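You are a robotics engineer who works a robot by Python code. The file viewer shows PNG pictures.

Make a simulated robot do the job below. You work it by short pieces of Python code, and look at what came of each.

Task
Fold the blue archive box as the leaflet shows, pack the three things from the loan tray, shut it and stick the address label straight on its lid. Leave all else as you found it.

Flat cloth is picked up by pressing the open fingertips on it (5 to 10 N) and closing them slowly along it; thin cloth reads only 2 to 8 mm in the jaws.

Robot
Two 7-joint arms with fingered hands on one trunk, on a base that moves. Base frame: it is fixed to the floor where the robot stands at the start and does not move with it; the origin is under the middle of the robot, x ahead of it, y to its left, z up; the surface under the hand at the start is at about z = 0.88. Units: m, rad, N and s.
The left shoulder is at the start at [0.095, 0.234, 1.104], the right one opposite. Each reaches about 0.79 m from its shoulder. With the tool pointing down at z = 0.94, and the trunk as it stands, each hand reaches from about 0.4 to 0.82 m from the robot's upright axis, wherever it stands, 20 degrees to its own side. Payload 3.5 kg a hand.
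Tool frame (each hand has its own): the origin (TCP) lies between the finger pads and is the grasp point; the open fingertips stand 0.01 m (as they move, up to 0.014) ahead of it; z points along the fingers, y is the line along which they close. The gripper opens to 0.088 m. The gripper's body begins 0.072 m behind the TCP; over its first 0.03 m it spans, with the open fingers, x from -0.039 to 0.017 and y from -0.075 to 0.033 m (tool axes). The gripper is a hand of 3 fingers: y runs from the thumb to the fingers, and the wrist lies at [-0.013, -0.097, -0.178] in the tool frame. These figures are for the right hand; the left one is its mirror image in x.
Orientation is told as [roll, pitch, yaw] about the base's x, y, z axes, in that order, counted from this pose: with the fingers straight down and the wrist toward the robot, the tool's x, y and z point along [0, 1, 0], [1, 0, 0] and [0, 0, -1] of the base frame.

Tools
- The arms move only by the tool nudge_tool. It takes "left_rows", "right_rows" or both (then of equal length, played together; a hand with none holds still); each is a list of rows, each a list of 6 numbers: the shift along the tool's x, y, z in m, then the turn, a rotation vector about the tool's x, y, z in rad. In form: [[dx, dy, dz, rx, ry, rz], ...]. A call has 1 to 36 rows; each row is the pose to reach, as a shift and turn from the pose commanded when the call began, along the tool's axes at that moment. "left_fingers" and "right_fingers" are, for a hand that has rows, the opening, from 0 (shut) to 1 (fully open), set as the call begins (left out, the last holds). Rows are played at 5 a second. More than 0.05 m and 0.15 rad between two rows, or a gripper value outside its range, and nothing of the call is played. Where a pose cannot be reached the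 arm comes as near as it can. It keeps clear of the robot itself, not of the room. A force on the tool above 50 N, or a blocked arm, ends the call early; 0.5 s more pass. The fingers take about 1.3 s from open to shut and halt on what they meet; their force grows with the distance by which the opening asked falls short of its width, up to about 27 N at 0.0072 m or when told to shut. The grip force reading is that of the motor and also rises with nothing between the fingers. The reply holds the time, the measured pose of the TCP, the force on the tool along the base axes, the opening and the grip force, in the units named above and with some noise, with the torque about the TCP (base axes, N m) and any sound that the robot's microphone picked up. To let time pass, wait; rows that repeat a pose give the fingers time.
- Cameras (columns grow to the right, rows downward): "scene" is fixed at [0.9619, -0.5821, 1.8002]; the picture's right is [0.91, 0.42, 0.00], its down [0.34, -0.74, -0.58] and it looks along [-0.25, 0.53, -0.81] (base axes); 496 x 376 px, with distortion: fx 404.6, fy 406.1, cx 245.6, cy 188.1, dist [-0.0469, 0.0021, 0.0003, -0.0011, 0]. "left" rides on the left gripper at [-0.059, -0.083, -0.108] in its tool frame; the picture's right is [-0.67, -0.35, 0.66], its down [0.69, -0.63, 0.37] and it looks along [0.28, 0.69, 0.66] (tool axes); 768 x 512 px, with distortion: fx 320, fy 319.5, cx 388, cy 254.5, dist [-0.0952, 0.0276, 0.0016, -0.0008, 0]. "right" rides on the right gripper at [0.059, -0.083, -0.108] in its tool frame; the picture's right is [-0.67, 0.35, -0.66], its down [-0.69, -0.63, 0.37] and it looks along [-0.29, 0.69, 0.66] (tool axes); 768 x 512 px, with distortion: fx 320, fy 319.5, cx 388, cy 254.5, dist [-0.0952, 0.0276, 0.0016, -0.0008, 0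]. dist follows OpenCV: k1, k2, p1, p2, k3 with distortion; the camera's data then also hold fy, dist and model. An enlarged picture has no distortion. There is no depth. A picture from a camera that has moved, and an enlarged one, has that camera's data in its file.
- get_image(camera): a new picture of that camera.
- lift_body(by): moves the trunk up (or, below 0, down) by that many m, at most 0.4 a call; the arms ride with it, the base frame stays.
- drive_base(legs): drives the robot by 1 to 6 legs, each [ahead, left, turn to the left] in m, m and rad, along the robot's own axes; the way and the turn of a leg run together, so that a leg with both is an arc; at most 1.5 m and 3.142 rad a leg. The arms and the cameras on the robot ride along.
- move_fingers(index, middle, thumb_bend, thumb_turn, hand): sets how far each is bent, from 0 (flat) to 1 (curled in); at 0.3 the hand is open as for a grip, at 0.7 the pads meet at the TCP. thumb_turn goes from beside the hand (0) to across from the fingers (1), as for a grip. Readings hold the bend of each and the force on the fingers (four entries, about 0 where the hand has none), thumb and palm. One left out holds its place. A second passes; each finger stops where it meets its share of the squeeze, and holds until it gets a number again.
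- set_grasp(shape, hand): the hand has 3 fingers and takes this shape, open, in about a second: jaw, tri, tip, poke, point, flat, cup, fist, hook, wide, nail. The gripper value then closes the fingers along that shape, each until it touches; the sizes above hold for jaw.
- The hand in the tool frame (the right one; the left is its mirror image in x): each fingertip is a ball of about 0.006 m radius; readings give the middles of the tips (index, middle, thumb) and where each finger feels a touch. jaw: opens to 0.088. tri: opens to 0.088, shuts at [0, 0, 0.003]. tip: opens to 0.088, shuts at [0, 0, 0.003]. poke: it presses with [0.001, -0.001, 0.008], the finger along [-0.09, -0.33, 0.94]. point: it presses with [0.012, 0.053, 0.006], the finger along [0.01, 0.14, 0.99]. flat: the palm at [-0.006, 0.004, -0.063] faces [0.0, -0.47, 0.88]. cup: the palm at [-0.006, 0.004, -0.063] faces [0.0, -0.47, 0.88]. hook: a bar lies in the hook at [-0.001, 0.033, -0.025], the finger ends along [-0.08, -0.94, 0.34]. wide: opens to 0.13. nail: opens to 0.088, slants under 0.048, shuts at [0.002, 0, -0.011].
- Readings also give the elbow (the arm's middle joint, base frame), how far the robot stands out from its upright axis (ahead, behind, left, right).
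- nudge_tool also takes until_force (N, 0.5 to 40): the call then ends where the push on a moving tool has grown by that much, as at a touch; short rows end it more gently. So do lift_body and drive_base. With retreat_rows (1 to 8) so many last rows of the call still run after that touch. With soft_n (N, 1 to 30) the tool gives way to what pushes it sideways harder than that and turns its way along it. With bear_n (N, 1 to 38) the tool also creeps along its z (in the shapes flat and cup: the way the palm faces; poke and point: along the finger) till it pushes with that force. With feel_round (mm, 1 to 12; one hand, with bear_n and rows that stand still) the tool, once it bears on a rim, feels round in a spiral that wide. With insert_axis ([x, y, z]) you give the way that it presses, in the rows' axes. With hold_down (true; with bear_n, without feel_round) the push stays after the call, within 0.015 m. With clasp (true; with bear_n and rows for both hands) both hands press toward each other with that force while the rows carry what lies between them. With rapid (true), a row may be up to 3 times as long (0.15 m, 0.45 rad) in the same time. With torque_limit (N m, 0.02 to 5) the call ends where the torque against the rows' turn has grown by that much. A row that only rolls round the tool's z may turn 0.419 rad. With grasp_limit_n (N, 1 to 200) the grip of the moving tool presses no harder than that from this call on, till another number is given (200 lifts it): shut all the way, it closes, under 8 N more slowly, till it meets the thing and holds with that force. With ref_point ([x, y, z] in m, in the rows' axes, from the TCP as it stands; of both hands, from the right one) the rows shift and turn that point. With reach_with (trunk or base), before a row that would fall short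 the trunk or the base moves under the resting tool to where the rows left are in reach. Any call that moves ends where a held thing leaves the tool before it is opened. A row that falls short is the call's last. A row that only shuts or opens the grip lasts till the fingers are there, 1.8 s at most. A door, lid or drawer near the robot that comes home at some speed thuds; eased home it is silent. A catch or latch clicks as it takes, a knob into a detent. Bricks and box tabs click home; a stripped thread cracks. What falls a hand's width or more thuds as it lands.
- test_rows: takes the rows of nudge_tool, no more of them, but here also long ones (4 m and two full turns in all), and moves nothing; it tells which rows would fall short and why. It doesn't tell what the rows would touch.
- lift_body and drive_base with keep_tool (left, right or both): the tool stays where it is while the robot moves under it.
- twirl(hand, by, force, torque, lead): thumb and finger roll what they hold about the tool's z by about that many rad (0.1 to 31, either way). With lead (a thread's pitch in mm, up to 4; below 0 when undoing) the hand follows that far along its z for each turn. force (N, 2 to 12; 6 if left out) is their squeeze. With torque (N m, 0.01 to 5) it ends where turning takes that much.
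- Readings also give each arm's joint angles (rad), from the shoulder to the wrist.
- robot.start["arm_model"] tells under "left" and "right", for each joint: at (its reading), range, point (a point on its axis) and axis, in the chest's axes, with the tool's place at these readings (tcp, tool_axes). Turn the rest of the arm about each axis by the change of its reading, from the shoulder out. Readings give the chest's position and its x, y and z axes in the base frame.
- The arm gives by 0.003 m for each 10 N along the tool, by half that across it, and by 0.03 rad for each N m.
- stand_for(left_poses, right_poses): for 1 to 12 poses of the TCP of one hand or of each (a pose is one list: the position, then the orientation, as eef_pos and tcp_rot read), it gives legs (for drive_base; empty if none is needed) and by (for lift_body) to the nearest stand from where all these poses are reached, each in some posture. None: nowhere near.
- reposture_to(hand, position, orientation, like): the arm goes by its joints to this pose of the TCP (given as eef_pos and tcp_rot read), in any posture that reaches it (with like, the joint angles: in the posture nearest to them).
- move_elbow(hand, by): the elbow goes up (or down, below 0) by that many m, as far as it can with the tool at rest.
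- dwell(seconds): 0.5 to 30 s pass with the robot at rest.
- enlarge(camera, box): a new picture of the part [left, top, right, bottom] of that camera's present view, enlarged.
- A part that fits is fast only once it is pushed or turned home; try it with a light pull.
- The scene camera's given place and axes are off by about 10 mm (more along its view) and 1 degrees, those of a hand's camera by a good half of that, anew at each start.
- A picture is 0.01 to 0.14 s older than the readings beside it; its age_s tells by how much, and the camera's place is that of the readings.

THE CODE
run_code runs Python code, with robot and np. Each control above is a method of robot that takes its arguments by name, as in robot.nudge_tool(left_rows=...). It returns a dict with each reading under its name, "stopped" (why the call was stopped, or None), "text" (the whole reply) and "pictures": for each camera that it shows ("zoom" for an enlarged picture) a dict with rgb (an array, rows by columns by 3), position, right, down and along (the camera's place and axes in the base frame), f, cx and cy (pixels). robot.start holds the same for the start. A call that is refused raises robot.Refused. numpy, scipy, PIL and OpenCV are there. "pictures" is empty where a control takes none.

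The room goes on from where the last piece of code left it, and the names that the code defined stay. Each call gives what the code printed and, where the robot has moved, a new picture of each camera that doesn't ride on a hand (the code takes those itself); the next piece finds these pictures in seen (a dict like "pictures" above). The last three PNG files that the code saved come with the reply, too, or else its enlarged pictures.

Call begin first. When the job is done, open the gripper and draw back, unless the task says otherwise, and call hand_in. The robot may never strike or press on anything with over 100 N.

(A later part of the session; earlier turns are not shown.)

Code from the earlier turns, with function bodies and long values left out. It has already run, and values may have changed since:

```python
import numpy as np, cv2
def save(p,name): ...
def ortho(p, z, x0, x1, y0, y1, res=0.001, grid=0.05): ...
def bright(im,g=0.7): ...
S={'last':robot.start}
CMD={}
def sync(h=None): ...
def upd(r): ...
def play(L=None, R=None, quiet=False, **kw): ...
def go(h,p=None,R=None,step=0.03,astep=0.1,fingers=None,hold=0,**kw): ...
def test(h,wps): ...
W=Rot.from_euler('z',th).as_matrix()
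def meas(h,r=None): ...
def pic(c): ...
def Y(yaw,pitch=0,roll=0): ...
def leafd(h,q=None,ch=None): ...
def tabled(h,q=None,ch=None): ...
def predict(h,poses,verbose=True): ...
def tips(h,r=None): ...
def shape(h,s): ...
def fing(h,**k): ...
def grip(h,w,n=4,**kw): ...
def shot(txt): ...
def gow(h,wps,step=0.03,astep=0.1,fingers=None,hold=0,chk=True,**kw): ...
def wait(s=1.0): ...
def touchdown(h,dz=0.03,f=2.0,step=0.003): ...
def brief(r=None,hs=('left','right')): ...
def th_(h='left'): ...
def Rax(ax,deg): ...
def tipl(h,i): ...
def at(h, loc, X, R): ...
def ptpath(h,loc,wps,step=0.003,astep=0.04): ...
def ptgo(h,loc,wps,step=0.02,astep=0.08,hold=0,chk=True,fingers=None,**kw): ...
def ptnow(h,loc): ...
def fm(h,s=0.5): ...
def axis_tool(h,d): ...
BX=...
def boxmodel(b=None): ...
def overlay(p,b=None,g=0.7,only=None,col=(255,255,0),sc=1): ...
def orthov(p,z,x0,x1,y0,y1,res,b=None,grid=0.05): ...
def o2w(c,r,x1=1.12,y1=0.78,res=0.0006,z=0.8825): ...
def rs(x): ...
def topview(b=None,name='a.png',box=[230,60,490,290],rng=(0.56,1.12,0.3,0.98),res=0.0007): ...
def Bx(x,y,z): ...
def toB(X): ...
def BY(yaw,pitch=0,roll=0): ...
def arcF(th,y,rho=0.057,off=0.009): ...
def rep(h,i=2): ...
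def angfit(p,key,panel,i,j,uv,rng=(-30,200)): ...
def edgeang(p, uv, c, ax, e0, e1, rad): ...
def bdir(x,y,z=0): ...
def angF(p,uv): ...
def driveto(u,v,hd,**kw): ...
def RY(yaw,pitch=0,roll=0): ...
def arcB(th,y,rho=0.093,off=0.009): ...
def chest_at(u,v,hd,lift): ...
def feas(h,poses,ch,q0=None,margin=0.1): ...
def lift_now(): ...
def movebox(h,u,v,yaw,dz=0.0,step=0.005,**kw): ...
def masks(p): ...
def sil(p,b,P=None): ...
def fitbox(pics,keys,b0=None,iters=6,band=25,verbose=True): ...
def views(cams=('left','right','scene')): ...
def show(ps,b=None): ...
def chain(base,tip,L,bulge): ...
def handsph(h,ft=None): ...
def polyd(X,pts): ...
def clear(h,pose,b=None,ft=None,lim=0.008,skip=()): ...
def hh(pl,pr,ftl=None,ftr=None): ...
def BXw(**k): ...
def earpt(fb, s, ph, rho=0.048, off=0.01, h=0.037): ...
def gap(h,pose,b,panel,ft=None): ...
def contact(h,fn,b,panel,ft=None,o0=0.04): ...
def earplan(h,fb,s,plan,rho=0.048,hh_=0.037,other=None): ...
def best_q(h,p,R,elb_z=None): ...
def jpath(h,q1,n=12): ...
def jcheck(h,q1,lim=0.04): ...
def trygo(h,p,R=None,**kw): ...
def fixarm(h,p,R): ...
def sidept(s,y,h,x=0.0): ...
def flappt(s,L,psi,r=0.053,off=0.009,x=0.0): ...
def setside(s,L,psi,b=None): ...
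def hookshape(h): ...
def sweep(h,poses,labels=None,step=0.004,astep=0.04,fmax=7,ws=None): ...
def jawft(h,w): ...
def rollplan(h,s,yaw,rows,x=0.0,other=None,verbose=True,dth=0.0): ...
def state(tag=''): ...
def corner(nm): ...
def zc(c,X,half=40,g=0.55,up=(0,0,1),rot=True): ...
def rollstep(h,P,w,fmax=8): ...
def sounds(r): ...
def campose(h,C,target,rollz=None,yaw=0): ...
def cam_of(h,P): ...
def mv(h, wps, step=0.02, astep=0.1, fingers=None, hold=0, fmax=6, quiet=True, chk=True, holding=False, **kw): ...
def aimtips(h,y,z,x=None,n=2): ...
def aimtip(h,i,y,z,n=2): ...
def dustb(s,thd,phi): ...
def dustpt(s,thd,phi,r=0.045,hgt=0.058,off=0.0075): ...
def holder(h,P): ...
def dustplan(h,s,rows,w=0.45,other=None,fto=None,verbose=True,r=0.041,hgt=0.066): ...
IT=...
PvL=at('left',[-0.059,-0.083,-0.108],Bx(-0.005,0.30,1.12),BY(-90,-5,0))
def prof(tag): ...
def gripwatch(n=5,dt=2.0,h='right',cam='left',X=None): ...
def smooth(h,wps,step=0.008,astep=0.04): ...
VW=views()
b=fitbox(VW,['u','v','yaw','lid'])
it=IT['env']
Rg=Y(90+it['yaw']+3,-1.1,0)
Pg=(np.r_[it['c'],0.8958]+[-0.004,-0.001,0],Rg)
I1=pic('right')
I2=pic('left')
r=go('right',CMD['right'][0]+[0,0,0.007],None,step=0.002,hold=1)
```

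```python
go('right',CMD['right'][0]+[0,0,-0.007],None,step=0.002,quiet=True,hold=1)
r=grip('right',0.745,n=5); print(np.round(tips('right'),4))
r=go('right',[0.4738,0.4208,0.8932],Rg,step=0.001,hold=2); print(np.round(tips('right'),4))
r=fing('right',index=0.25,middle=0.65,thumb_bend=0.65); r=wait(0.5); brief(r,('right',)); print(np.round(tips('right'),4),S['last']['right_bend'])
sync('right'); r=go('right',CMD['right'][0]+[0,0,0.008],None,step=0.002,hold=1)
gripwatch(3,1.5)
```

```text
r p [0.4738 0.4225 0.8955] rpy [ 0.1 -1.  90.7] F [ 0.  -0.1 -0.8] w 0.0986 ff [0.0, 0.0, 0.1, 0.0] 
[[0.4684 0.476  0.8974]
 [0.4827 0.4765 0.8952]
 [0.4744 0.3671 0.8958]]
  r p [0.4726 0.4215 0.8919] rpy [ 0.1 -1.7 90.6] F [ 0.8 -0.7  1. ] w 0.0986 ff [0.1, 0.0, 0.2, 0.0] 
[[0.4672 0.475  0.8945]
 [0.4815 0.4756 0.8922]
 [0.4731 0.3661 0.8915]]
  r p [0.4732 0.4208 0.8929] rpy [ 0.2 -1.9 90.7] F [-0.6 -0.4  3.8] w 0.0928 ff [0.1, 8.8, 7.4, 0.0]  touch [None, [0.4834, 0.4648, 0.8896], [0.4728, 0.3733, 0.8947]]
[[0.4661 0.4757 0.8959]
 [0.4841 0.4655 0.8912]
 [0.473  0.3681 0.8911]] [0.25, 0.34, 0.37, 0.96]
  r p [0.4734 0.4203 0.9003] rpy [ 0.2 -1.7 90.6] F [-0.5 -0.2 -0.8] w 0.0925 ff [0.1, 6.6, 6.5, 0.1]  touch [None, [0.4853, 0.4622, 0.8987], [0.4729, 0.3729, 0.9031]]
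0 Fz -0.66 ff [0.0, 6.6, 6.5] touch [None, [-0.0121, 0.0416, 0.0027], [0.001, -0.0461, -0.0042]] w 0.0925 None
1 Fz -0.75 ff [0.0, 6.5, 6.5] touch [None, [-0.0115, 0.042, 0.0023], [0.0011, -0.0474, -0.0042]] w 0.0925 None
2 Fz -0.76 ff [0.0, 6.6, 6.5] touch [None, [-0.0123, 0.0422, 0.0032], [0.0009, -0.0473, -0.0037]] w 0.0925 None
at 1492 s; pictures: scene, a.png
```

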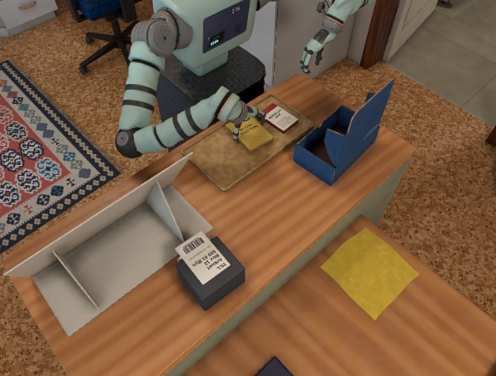

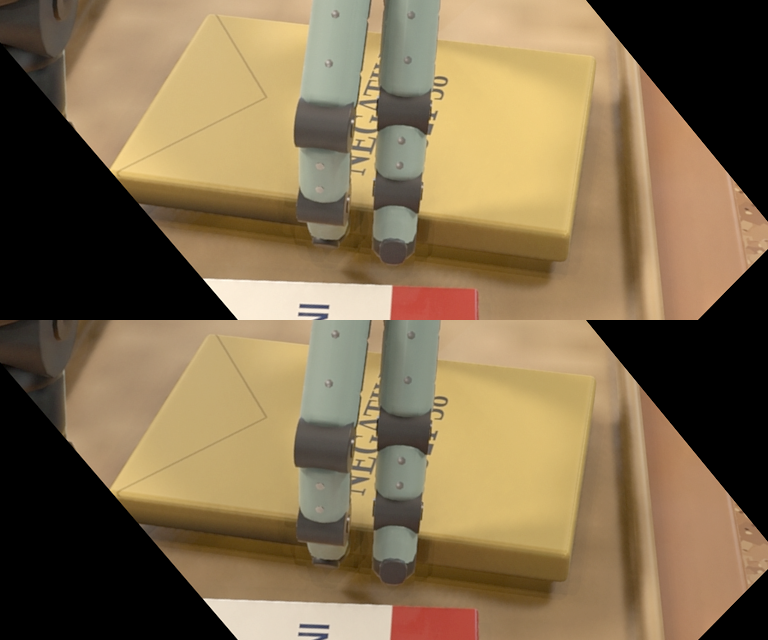

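```python
mv('left',[([0.55,0.76,1.08],Y(-80,0,0)),PvL],step=0.03)
r=wait(0.5); print(r['right_mean force'],r['right_touch'])
Rpl=BY(4.0,-1.7,0)
ps=smooth('right',[(CMD['right'][0]+[0.0,0.0,0.04],None),([0.50,0.43,0.975],Y(80,-1.7,0)),([0.575,0.48,0.98],Y(42,-1.7,0)),(Bx(-0.09,0.004,0.98),Rpl),(Bx(-0.003,0.004,0.978),Rpl)],step=0.010,astep=0.05)
r=play(R=ps)
if not r['stopped']:
    save(bright(pic('right')['rgb'],0.6),'a.png')
    r=go('right',Bx(-0.003,0.004,0.915),Rpl,step=0.005,until_force=3.5)
    if not r['stopped']:
        r=go('right',Bx(-0.003,0.004,0.900),Rpl,step=0.0015,until_force=3.0)
print(toB(meas('right')[0]),np.round([toB(t) for t in tips('right')],4))
save(bright(pic('right')['rgb'],0.6),'b.png'); save(bright(zc('left',Bx(0,0,0.91),70)['rgb'],0.5),'c.png')
```

```text
[-0.09, -0.06, -0.82] [None, [-0.0117, 0.0416, 0.0027], [0.0015, -0.0467, -0.0037]]
  r p [0.7032 0.5638 0.9755] rpy [-0.3 -1.7  8.2] F [-0.3  1.1 -1.2] w 0.0925 ff [0.1, 6.6, 6.4, 0.0]  touch [None, [0.747, 0.5581, 0.9736], [0.6566, 0.5588, 0.9778]]
  r p [0.7021 0.5657 0.9136] rpy [-0.4 -1.7  8.2] F [ 0.   0.  -1.2] w 0.0925 ff [0.1, 6.5, 6.4, 0.0]  touch [None, [0.7453, 0.5606, 0.9121], [0.655, 0.5608, 0.9173]]
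  r p [0.7028 0.5649 0.9042] rpy [-0.4 -1.6  8.2] F [ 0.5 -0.1  1.2] w 0.0926 ff [0.1, 6.3, 6.6, 0.0]  touch [None, [0.746, 0.5595, 0.9025], [0.6561, 0.5593, 0.907]]
  STOPPED: stopped in row 9 (right hand): the force on the tool changed by as much as was asked; the commanded pose now l
[-0.0024  0.0046  0.9042] [[ 0.052   0.0149  0.9068]
 [ 0.0445 -0.0041  0.9027]
 [-0.0542  0.0025  0.9027]]
at 1512 s; pictures: scene, a.png, b.png, c.png
```

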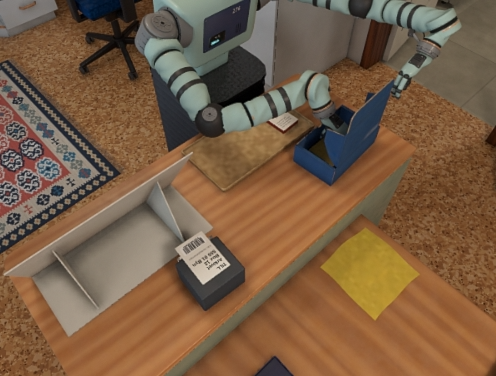

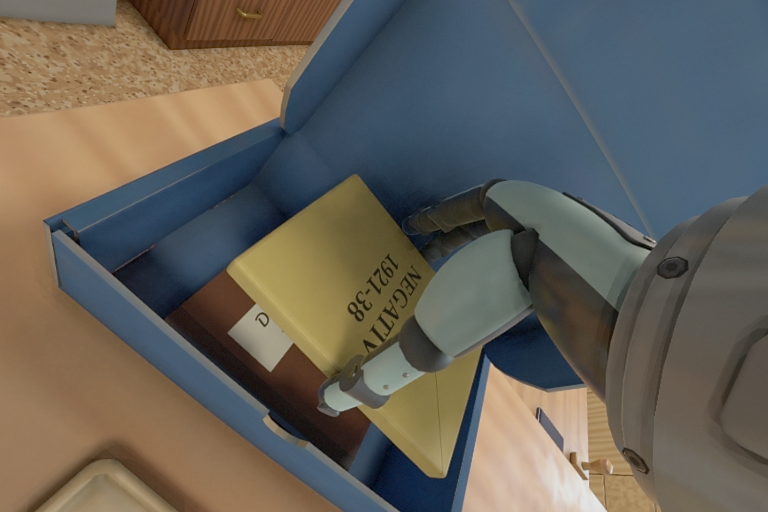

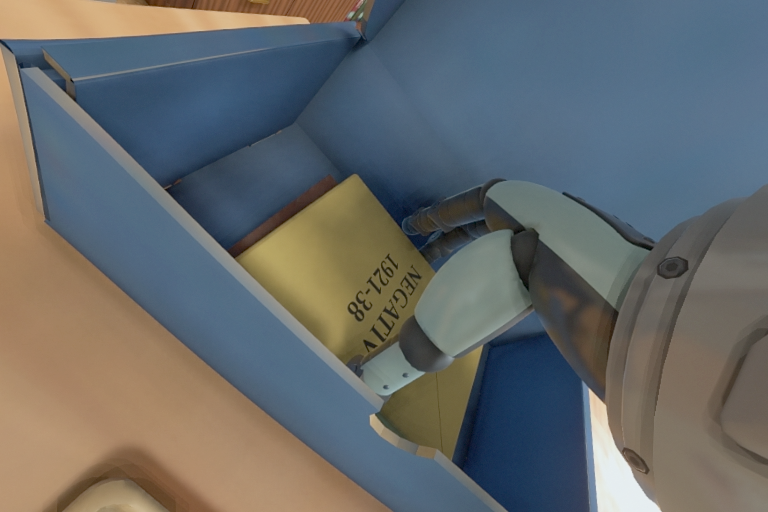

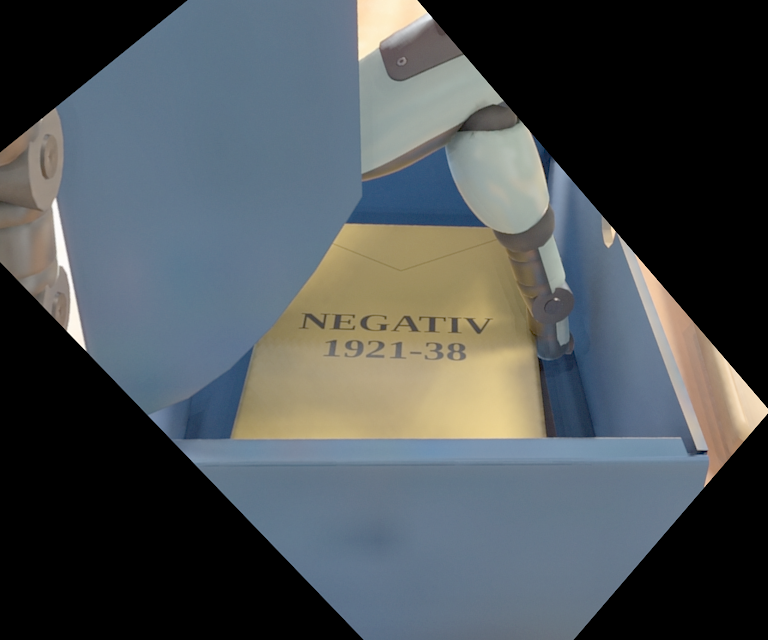

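```python
sync('right'); r=grip('right',0.745,n=6); print(np.round([toB(t) for t in tips('right')],4))
mv('right',[(CMD['right'][0]+[0,0,0.02],None)],step=0.003,fmax=4)
mv('right',[(CMD['right'][0]+[0,0,0.06],None),(Bx(-0.08,-0.01,1.01),None)],step=0.012,fmax=4)
it=IT['cas']; Rg=Y(90+it['yaw']+2,-1.0,0); Pg=(np.r_[it['c'],0.8945]+[-0.003,0,0],Rg)
mv('right',[([0.56,0.53,1.0],Y(50,0,0)),(Pg[0]+[0,0,0.08],Rg)],step=0.02,fingers=0.65); sync('right')
mv('right',[(Pg[0]+[0,0,0.028],Rg)],step=0.01,hold=2); print(leafd('right'),tabled('right'),np.round(tips('right'),4))
mv('left',[([0.55,0.80,1.08],Y(-80,0,0)),([0.50,0.74,1.03],Y(-88,0,0))],step=0.03)
I1=pic('right'); I2=pic('left')
save(bright(ortho(I1,0.901,0.40,0.60,0.43,0.63,res=0.0004),0.8),'a.png'); save(bright(ortho(I2,0.901,0.40,0.60,0.43,0.63,res=0.0004),0.8),'b.png')
```

```text
r p [0.702  0.5639 0.9046] rpy [-0.4 -1.7  8.2] F [-0.1 -0.4  0.6] w 0.0944 ff [0.3, 0.7, 0.1, 0.0]  touch [[0.7435, 0.5758, 0.9078], [0.767, 0.5632, 0.9194], None]
[[ 0.0487  0.0124  0.9045]
 [ 0.0518 -0.0026  0.9058]
 [-0.0582  0.0014  0.9041]]
(0.064, 'fore') (0.02, 'fore') [[0.4832 0.5754 0.9217]
 [0.4982 0.5767 0.9215]
 [0.4957 0.4802 0.9216]]
at 1529 s; pictures: scene, a.png, b.png
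```

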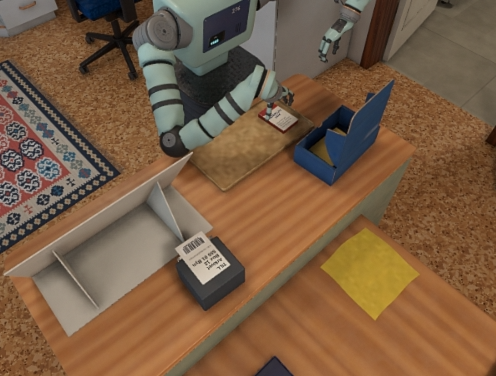

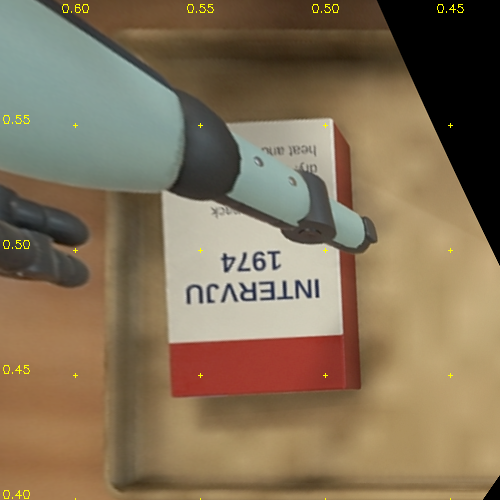

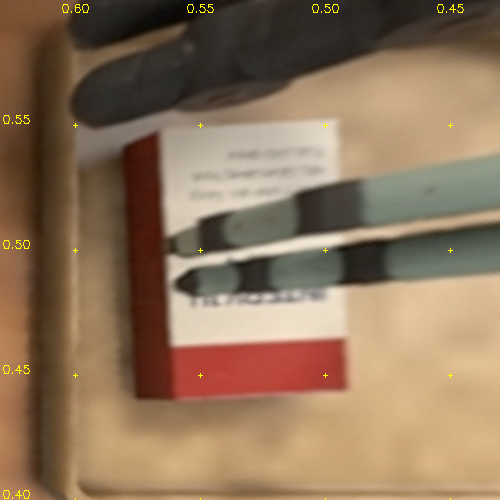

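```python
print(np.round(W.T@np.array(S['last']['right_elbow']),3))
r=upd(robot.move_elbow(hand='right',by=0.07)); sync('right'); brief(r,('right',)); print(leafd('right'),tabled('right'))
r=go('right',[0.4932,0.5282,0.8945],Rg,step=0.002,until_force=4); print(np.round(tips('right'),4),S['last']['right_bend'],tabled('right'))
r=fing('right',index=0.35,middle=0.70,thumb_bend=0.70); r=wait(0.5); brief(r,('right',)); print(np.round(tips('right'),4),S['last']['right_bend'])
sync('right'); r=go('right',CMD['right'][0]+[0,0,0.008],None,step=0.002,hold=1)
gripwatch(3,1.5)
```

```text
[0.407 0.205 0.96 ]
  r p [0.4925 0.5299 0.9236] rpy [ 0.4 -1.  94.7] F [0.3 0.8 0.2] w 0.0851 ff [0.0, 0.0, 0.0, 0.1] 
(0.065, 'fore') (0.085, 'fore')
  r p [0.4938 0.5287 0.8943] rpy [-0.2 -1.  94.7] F [1.  0.2 0.3] w 0.0851 ff [0.0, 0.4, 0.2, 0.0]  touch [None, [0.4956, 0.5793, 0.8857], None]
[[0.485  0.576  0.8916]
 [0.5001 0.5773 0.8916]
 [0.4976 0.4809 0.8918]] [0.31, 0.32, 0.31, 0.97] (0.057, 'hand')
  r p [0.4944 0.5281 0.8954] rpy [-0.3 -0.8 94.9] F [-0.5 -2.2  5.5] w 0.0698 ff [0.3, 6.8, 12.2, 0.0]  touch [None, [0.5012, 0.5674, 0.8919], [0.4952, 0.4944, 0.8907]]
[[0.4841 0.5772 0.894 ]
 [0.5022 0.5716 0.8909]
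 [0.4973 0.4935 0.8902]] [0.29, 0.36, 0.35, 0.98]
  r p [0.4944 0.5281 0.9015] rpy [-0.4 -1.2 94.9] F [ 0.6  0.9 -0.8] w 0.0695 ff [0.2, 8.0, 8.3, 0.1]  touch [None, [0.5008, 0.5684, 0.8982], [0.4961, 0.4983, 0.9003]]
0 Fz -0.73 ff [0.0, 8.1, 8.1] touch [None, [-0.0101, 0.0399, 0.0044], [0.0013, -0.029, 0.0011]] w 0.0697 None
1 Fz -0.62 ff [0.0, 8.3, 8.1] touch [None, [-0.0102, 0.0402, 0.0043], [0.0007, -0.0295, 0.0023]] w 0.0707 None
2 Fz -0.49 ff [0.1, 8.1, 8.2] touch [None, [-0.0093, 0.0405, 0.0036], [0.0012, -0.0291, 0.0015]] w 0.0706 None
at 1540 s; pictures: scene, a.png
```

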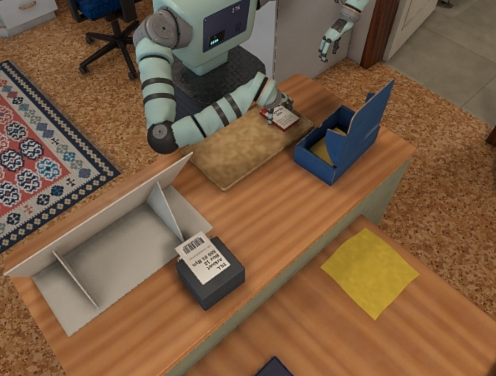

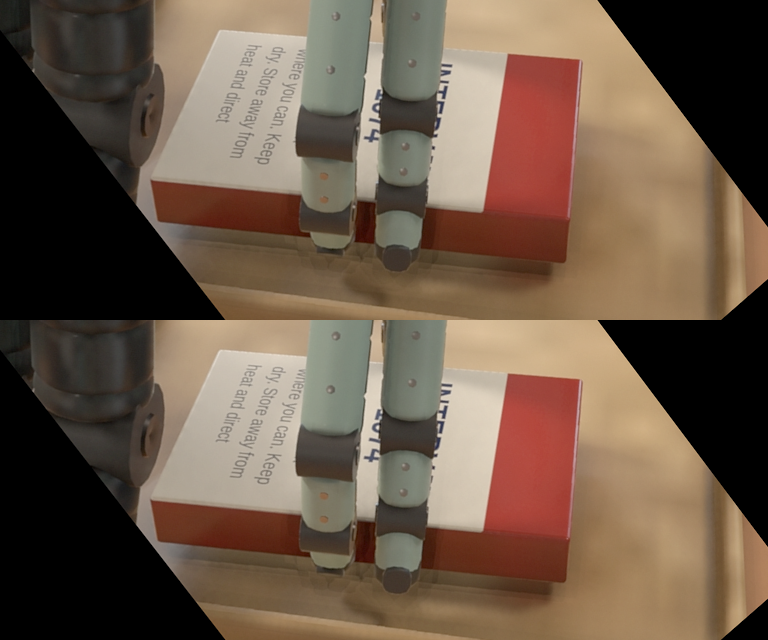

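```python
mv('left',[([0.55,0.80,1.08],Y(-80,0,0)),PvL],step=0.03)
Rpl=BY(2.2,-1.2,0)
ps=smooth('right',[(CMD['right'][0]+[0.0,0.0,0.04],None),([0.51,0.528,0.975],Y(80,-1.2,0)),([0.575,0.535,0.982],Y(42,-1.2,0)),(Bx(-0.08,0.003,0.982),Rpl),(Bx(-0.005,0.003,0.978),Rpl)],step=0.010,astep=0.05)
r=play(R=ps)
if not r['stopped']:
    r=go('right',Bx(-0.005,0.003,0.929),Rpl,step=0.005,until_force=3.5)
    if not r['stopped']:
        r=go('right',Bx(-0.005,0.003,0.913),Rpl,step=0.0015,until_force=3.0)
print(toB(meas('right')[0]),np.round([toB(t) for t in tips('right')],4))
save(bright(pic('right')['rgb'],0.6),'b.png'); save(bright(zc('left',Bx(0,0,0.92),70)['rgb'],0.5),'c.png')
```

```text
r p [0.7005 0.5625 0.9752] rpy [ 0.2 -0.9  6.1] F [-0.4 -0.9 -0.9] w 0.0706 ff [0.0, 8.0, 8.1, 0.0]  touch [None, [0.7414, 0.5576, 0.9724], [0.6717, 0.561, 0.9723]]
  r p [0.7008 0.5622 0.9278] rpy [ 0.2 -1.1  6.2] F [-0.3  0.6 -0.6] w 0.0706 ff [0.0, 8.0, 8.1, 0.1]  touch [None, [0.741, 0.557, 0.9244], [0.6722, 0.5597, 0.9253]]
  r p [0.7    0.5622 0.9176] rpy [ 0.3 -1.   6.2] F [ 0.8 -0.6  0.3] w 0.0708 ff [0.0, 8.0, 8.5, 0.0]  touch [None, [0.7409, 0.5569, 0.9138], [0.6706, 0.5592, 0.9142]]
  STOPPED: stopped in row 9 (right hand): the force on the tool changed by as much as was asked; the commanded pose now l
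[-0.0054  0.0021  0.9176] [[ 0.0463  0.0108  0.9181]
 [ 0.0395 -0.0079  0.913 ]
 [-0.0384  0.0023  0.9117]]
at 1559 s; pictures: scene, b.png, c.png
```

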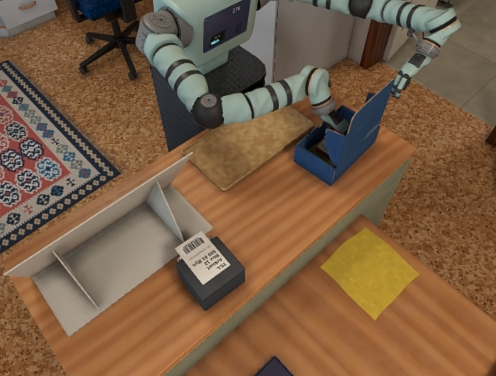

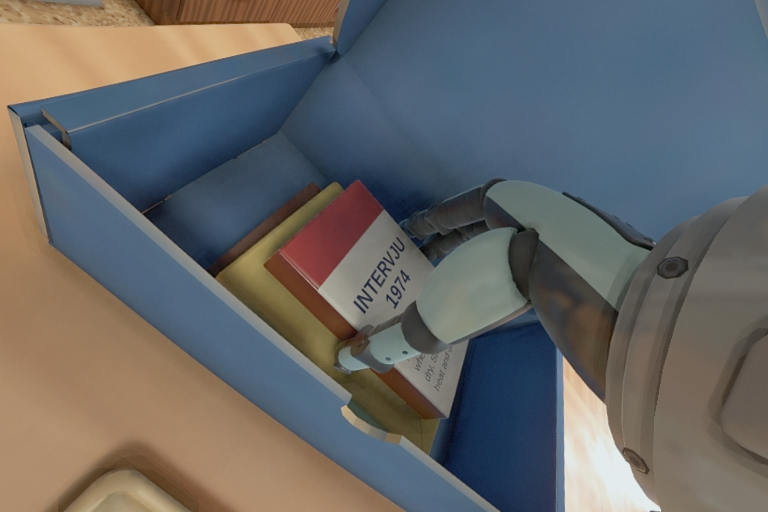

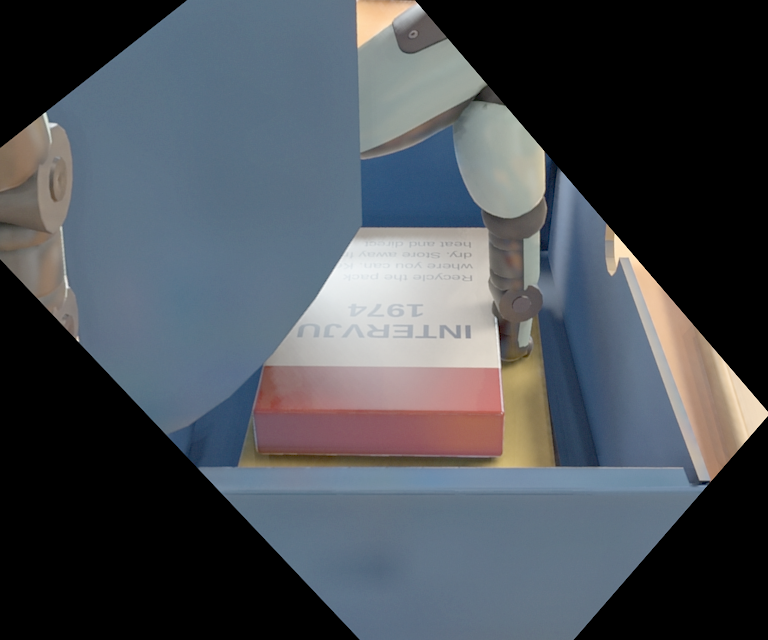

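```python
sync('right'); go('right',CMD['right'][0]+bdir(0.003,0,0.0005),None,step=0.001,chk=False,quiet=True)
r=grip('right',0.65,n=6); print(np.round([toB(t) for t in tips('right')],4))
mv('right',[(CMD['right'][0]+[0,0,0.02],None)],step=0.003,fmax=4)
mv('right',[(CMD['right'][0]+[0,0,0.05],None),(Bx(-0.08,-0.01,1.01),None)],step=0.012,fmax=4)
shape('right','jaw')
mv('right',[at('right',[0.059,-0.083,-0.108],Bx(-0.14,-0.1025,1.12),BY(0,-10,0))],step=0.015,fingers=0.4)
mv('left',[at('left',[-0.059,-0.083,-0.108],Bx(-0.14,0.1025,1.12),BY(0,-10,0))],step=0.02,fingers=0.4)
VW=views(); b=fitbox(VW,['u','v','yaw','lid']); 
z=zc('right',Bx(0.04,-0.1025,1.01),110); save(overlay(z,dict(b,dR=90),g=0.6,only=['lid','dR','R','R1']),'a.png')
z=zc('left',Bx(0.04,0.1025,1.01),110); save(overlay(z,dict(b,dL=90),g=0.6,only=['lid','dL','L','L1']),'b.png')
save(overlay(VW[1],b,sc=1.3),'c.png')
```

```text
r p [0.7032 0.5638 0.9185] rpy [ 0.3 -1.1  6.2] F [-0.4  0.5 -0.2] w 0.0832 ff [0.0, 0.4, 0.4, 0.1]  touch [None, [0.744, 0.5579, 0.9152], [0.6745, 0.5611, 0.9183]]
[[ 0.0482  0.0117  0.917 ]
 [ 0.0444 -0.0059  0.9148]
 [-0.036   0.0031  0.913 ]]
{'u': 0.707, 'v': 0.5619, 'yaw': 3.7, 'lid': 2.3}
at 1574 s; pictures: scene, a.png, b.png, c.png
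```

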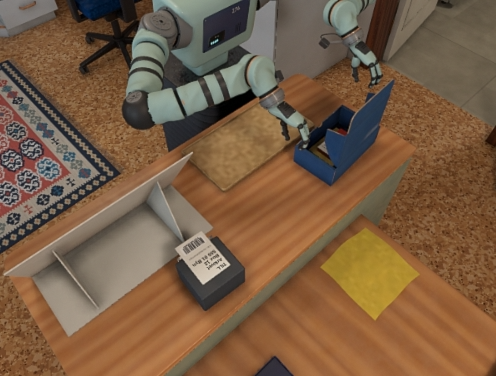

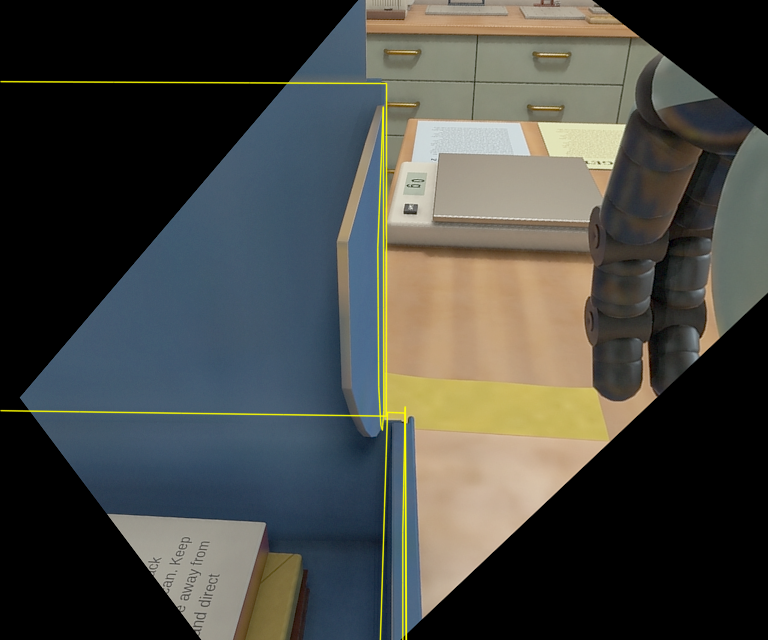

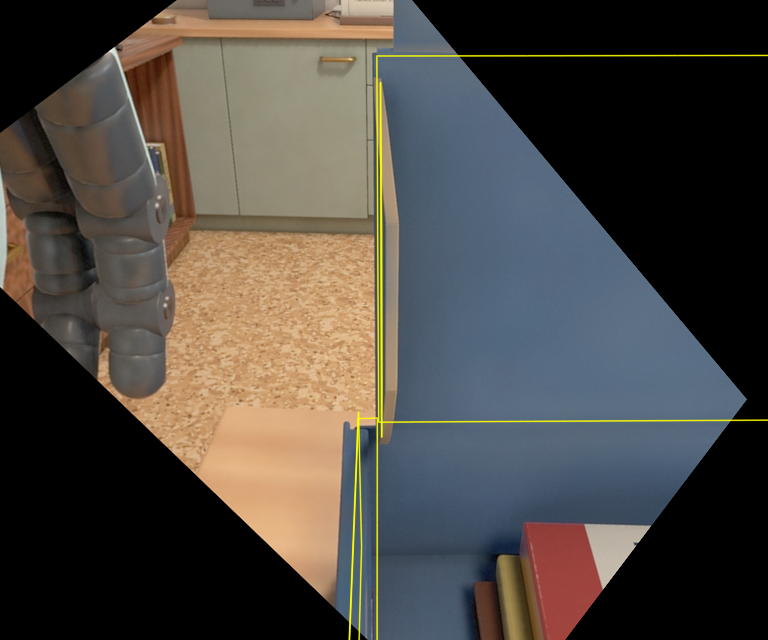

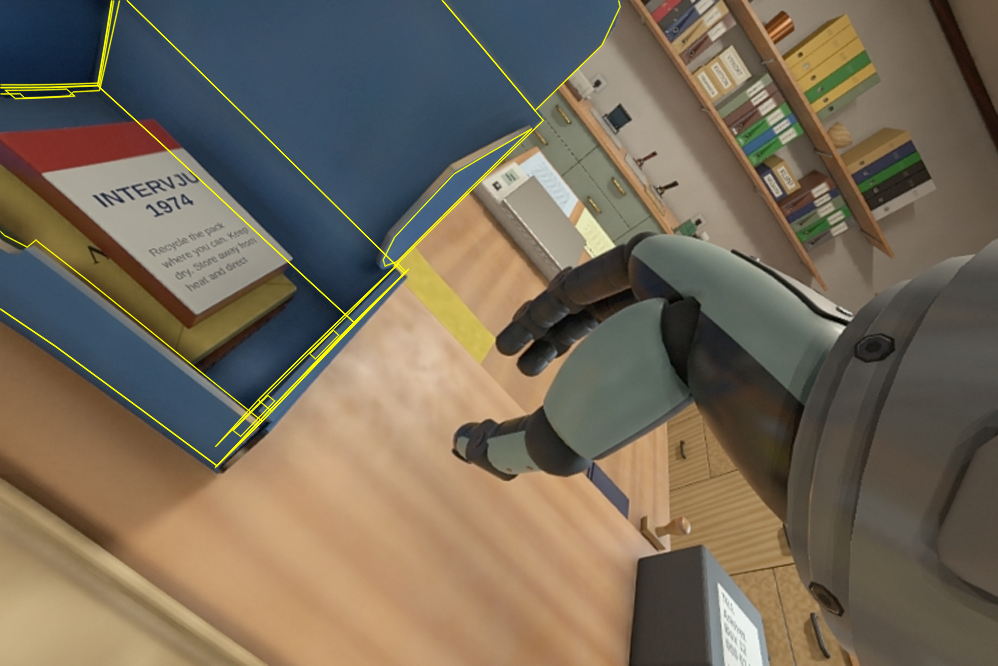

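```python
import inspect, time
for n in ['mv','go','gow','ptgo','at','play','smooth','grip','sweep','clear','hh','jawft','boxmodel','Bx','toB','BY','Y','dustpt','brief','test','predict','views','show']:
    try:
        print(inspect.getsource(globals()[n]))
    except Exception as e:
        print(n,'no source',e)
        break
VW=views()
brief()
show(VW,b)
```

```text
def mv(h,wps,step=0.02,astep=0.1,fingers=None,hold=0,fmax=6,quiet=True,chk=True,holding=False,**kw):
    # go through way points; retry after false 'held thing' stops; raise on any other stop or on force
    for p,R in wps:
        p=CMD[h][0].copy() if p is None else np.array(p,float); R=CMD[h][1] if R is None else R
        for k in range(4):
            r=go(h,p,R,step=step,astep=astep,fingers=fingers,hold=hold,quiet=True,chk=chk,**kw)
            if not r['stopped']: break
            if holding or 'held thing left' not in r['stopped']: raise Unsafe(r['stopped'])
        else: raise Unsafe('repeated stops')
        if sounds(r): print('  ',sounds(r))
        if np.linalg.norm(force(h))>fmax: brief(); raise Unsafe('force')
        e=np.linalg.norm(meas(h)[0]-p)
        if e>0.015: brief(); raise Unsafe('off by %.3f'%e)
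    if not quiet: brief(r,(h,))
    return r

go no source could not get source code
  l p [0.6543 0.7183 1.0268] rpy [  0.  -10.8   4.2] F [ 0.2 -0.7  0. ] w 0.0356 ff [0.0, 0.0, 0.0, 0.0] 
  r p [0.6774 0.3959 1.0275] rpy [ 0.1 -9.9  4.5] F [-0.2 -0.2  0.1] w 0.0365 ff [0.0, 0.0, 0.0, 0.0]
at 1574 s; pictures: a.png, b.png, c.png
```

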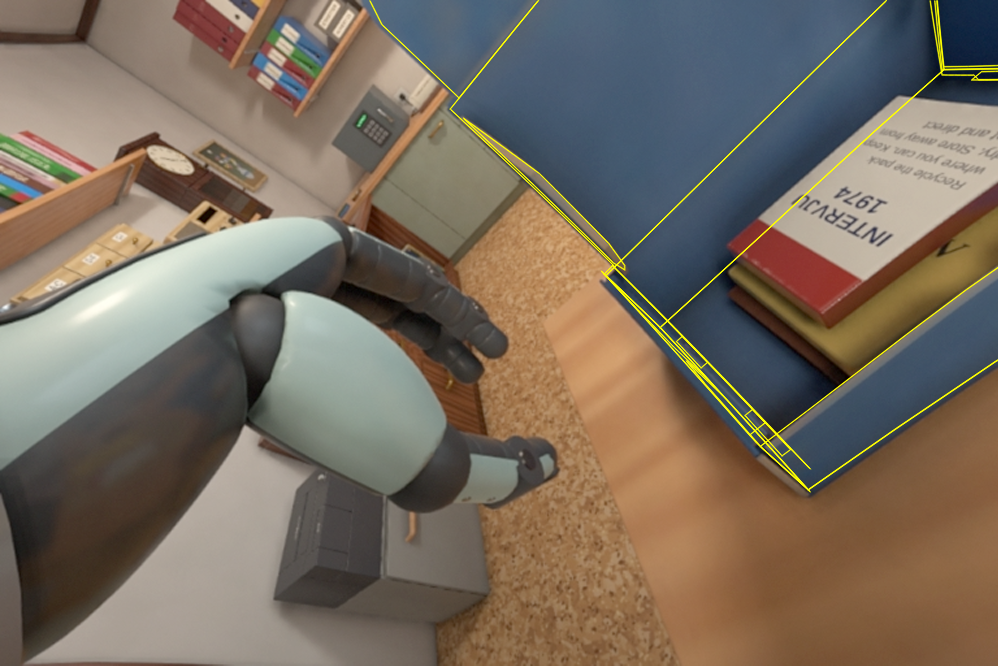

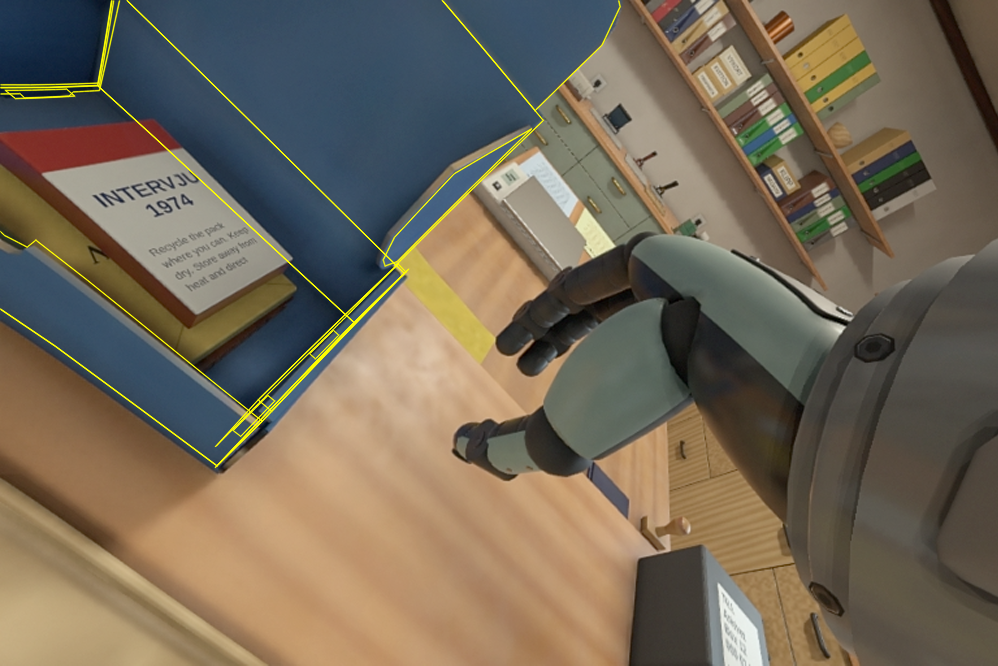

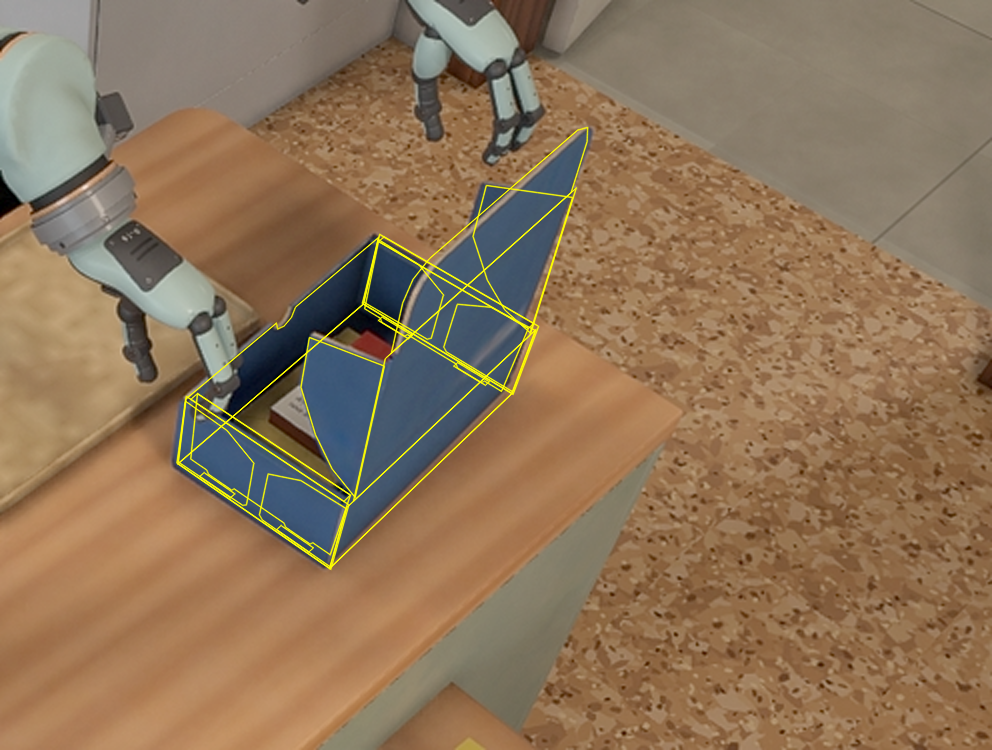

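```python
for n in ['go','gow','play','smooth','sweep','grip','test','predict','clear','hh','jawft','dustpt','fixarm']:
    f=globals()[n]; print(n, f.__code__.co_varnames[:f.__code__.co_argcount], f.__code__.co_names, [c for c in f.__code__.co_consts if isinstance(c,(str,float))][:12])
print(PvL)
bf=fitbox(VW,['u','v','yaw','lid'],b0=b)
print(bf)
```

```text
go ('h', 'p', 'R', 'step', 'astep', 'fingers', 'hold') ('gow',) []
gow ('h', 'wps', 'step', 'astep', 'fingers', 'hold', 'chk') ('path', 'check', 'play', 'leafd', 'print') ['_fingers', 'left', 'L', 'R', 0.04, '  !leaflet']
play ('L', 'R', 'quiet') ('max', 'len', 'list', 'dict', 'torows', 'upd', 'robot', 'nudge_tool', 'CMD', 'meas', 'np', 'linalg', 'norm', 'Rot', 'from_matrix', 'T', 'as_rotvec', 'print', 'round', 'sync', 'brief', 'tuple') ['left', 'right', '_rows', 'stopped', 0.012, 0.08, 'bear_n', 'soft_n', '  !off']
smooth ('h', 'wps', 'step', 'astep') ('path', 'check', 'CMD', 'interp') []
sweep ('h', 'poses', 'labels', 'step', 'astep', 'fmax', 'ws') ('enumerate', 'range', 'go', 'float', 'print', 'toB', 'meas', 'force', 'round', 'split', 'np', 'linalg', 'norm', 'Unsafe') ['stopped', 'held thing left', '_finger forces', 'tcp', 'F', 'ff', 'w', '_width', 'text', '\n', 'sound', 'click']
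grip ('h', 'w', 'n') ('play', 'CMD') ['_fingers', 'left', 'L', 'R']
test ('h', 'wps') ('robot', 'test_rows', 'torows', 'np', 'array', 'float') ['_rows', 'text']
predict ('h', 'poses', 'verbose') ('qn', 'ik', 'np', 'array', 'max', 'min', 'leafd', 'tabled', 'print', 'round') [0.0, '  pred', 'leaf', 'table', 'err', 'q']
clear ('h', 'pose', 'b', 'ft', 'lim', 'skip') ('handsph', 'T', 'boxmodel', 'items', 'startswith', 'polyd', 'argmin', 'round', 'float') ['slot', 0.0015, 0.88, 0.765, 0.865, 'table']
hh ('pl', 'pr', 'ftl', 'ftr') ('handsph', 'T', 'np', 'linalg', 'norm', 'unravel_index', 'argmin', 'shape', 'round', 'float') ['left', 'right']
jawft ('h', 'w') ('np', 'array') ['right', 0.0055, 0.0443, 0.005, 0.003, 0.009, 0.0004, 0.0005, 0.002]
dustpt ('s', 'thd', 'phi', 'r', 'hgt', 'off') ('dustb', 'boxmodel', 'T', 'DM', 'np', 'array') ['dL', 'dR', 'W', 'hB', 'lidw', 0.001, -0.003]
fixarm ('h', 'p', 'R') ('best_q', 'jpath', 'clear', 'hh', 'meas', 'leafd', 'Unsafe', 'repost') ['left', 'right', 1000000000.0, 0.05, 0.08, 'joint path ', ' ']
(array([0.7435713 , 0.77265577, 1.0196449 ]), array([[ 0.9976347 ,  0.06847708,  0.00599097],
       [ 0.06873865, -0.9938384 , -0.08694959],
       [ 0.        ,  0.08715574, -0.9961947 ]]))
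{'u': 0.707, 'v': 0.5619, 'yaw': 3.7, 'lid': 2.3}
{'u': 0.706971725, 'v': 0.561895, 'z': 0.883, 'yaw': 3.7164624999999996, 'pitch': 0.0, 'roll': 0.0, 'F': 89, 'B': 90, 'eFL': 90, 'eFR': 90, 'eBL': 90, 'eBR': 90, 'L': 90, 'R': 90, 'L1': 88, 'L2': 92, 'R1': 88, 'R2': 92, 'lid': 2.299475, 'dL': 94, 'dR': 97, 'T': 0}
at 1574 s; pictures: none, as the robot has not moved
```

```python
BX.update(u=b['u'],v=b['v'],yaw=b['yaw'],lid=2.3)
boxmodel(BXw())
for k in ['lid','T']:
    Tk=boxmodel.T[k]; print(k,type(Tk)); print(Tk)
M=boxmodel(BXw())
print(toB(M['T']).round(4) if False else np.array([toB(x) for x in M['T']]).round(4))
print(np.array([toB(x) for x in M['lid']]).round(4))
print(np.array([toB(x) for x in M['dR']]).round(4))
print(np.array([toB(x) for x in M['F']]).round(4))
print(jawft('right',0.4)); print(tipl('right'))
```

```text
lid <class 'numpy.ndarray'>
[[-0.0400474  -0.06481903 -0.99709312  0.77943664]
 [-0.0026013   0.99789704 -0.06476681  0.566602  ]
 [ 0.9991944   0.         -0.04013179  0.81585775]
 [ 0.          0.          0.          1.        ]]
T <class 'numpy.ndarray'>
[[-0.0400474  -0.06481903 -0.99709312  0.77943664]
 [-0.0026013   0.99789704 -0.06476681  0.566602  ]
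 [ 0.9991944   0.         -0.04013179  0.81585775]
 [ 0.          0.          0.          1.        ]]
[[ 0.062  -0.0975  1.0794]
 [ 0.0604 -0.0975  1.1194]
 [ 0.0599 -0.0915  1.1334]
 [ 0.0596 -0.0775  1.1393]
 [ 0.0596  0.0775  1.1393]
 [ 0.0599  0.0915  1.1334]
 [ 0.0604  0.0975  1.1194]
 [ 0.062   0.0975  1.0794]]
[[ 0.0672 -0.1035  0.9495]
 [ 0.062  -0.1035  1.0794]
 [ 0.062   0.1035  1.0794]
 [ 0.0672  0.1035  0.9495]]
[[ 0.0671 -0.1025  0.9525]
 [ 0.0449 -0.0998  0.9606]
 [ 0.0264 -0.0976  0.9779]
 [ 0.0073 -0.0954  1.0071]
 [ 0.0056 -0.0954  1.0511]
 [ 0.0623 -0.1025  1.0724]]
[[-0.0672 -0.111   0.883 ]
 [-0.0684 -0.111   0.9505]
 [-0.0684 -0.011   0.9505]
 [-0.0683 -0.008   0.9425]
 [-0.0682  0.      0.9395]
 [-0.0683  0.008   0.9425]
 [-0.0684  0.011   0.9505]
 [-0.0684  0.111   0.9505]
 [-0.0672  0.111   0.883 ]]
[[ 0.005    0.02322  0.003  ]
 [-0.009    0.02362  0.003  ]
 [ 0.      -0.02372  0.002  ]]
Traceback (most recent call last):
  File "code208", line 10, in <module>
    print(jawft('right',0.4)); print(tipl('right'))
                                     ~~~~^^^^^^^^^
TypeError: tipl() missing 1 required positional argument: 'i'
at 1574 s; pictures: none, as the robot has not moved
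```

```python
O2=np.array([0.0672,0.9495])
def d1(a): a=np.radians(a); return np.array([-np.sin(a),np.cos(a)])
def n1(a): a=np.radians(a); return np.array([np.cos(a),np.sin(a)])
def tuckpt(phi,T,r,off=0.0): return O2+0.13*d1(phi)+r*d1(phi+T)+off*n1(phi+T)
def lidpt(phi,s,off=0.0): return O2+s*d1(phi)+off*n1(phi)
def pinchpose(psi,T,r=0.048,y=0.0,pmax=78,lag=0):
    d=np.sqrt(0.13**2+r*r+2*0.13*r*np.cos(np.radians(T))); al=np.degrees(np.arcsin(r*np.sin(np.radians(T))/d)); phi=psi-al
    X=tuckpt(phi,T,r,0.0013); th=phi+T
    R=BY(0,-min(max(th-lag,10),pmax),0)
    return Bx(X[0],y,X[1])-R@np.array([0,0,0.003]),R,phi
seq=[(2.3,0),(8,2),(15,5),(15,20),(15,35),(15,50),(15,65),(15,80),(15,90),(15,100)]
poses=[pinchpose(*s)[:2] for s in seq]
pre=(poses[0][0]+np.array([0,0,0.04]),poses[0][1])
for h in ['right','left']:
    print(h); predict(h,[pre]+poses)
for s,p in zip(seq,poses):
    phi=pinchpose(*s)[2]
    print(s,round(phi,1),toB(p[0]).round(3),clear('right',p,BXw(lid=phi,T=s[1]),jawft('right',0.03)),hh(PvL,p))
print(test('right',[pre]+poses))
```

```text
right
  pred right leaf (0.102, 'fore') table (0.092, 'fore2') err 0.0002 q [ 1.47  0.58 -1.42  1.73 -0.1  -1.8   2.37]
left
  pred left leaf (0.343, 'cam') table (0.092, 'fore2') err 0.0002 q [ 1.56  0.54 -1.52  1.7   0.13 -2.06  2.51]
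(2.3, 0) 2.3 [0.061 0.    1.13 ] {'T': ('idx2', -1)} (167, 'mid0', 'idx2')
(8, 2) 7.5 [ 0.043 -0.     1.129] {'T': ('idx2', -1)} (166, 'mid0', 'idx2')
(15, 5) 13.7 [0.021 0.    1.125] {'T': ('idx2', -1)} (166, 'mid0', 'idx2')
(15, 20) 9.6 [0.021 0.    1.123] {'T': ('idx2', -1)} (167, 'mid0', 'idx2')
(15, 35) 5.8 [0.022 0.    1.118] {'T': ('idx2', -1)} (167, 'mid0', 'idx2')
(15, 50) 2.1 [ 0.023 -0.     1.112] {'T': ('idx2', -1)} (166, 'mid0', 'th2')
(15, 65) -1.1 [0.025 0.    1.103] {'T': ('idx2', -1)} (163, 'mid0', 'th2')
(15, 80) -3.9 [0.027 0.    1.093] {'T': ('idx2', -1)} (159, 'mid0', 'th2')
(15, 90) -5.3 [ 0.028 -0.     1.085] {'T': ('idx2', -1)} (158, 'mid0', 'th2')
(15, 100) -6.2 [0.03  0.    1.078] {'T': ('idx2', -1)} (158, 'mid0', 'th2')
every row is in reach
right fingertips at the last pose, as now bent (base frame): [[0.903, 0.249, 1.1], [0.899, 0.235, 1.101], [0.892, 0.247, 1.054]]
at 1574 s; pictures: scene
```

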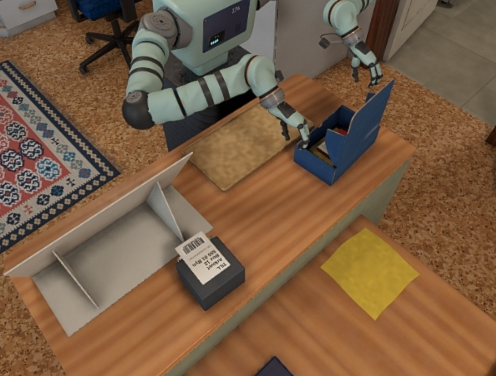

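```python
PvL2=(Bx(0.05,0.22,1.01),BY(-85,-22,0))
wl=[(Bx(-0.02,0.22,1.03),BY(-30,-12,0)),PvL2]
predict('left',wl); print(test('left',wl))
wr=[(Bx(-0.05,-0.16,1.12),BY(0,-10,0)),(Bx(-0.03,-0.08,1.175),BY(0,-10,0)),pre]
predict('right',wr); print(test('right',wr))
for p in wr: print(clear('right',p,BXw(),jawft('right',0.4),lim=0.03))
for p in wl: print(clear('left',p,BXw(),jawft('left',0.4),lim=0.03))
mv('left',wl); mv('right',wr); brief()
VW=views(); show(VW,BXw())
```

```text
pred left leaf (0.617, 'fing') table (0.151, 'fore') err 0.0003 q [ 1.3   0.89 -0.63  0.88  2.65 -1.73 -0.7 ]
every row is in reach
left fingertips at the last pose, as now bent (base frame): [[0.972, 0.427, 1.016], [0.986, 0.424, 1.016], [0.987, 0.469, 0.999]]
  pred right leaf (0.119, 'fore') table (0.245, 'fore') err 0.0003 q [ 1.91  0.48 -0.95  1.09  1.5  -1.78  1.44]
every row is in reach
right fingertips at the last pose, as now bent (base frame): [[0.947, 0.234, 1.172], [0.943, 0.221, 1.172], [0.901, 0.244, 1.164]]
{}
{}
{'T': ('th2', 27)}
{}
{}
  l p [0.7443 0.7841 1.0097] rpy [  0.3 -22.1 -81.2] F [0.2 0.2 0.1] w 0.0356 ff [0.0, 0.0, 0.0, 0.0] 
  r p [0.7661 0.5654 1.1709] rpy [ -0.1 -10.    3.6] F [-0.1 -0.8 -1.1] w 0.0365 ff [0.0, 0.1, 0.0, 0.0]
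at 1584 s; pictures: scene, a.png, b.png, c.png
```

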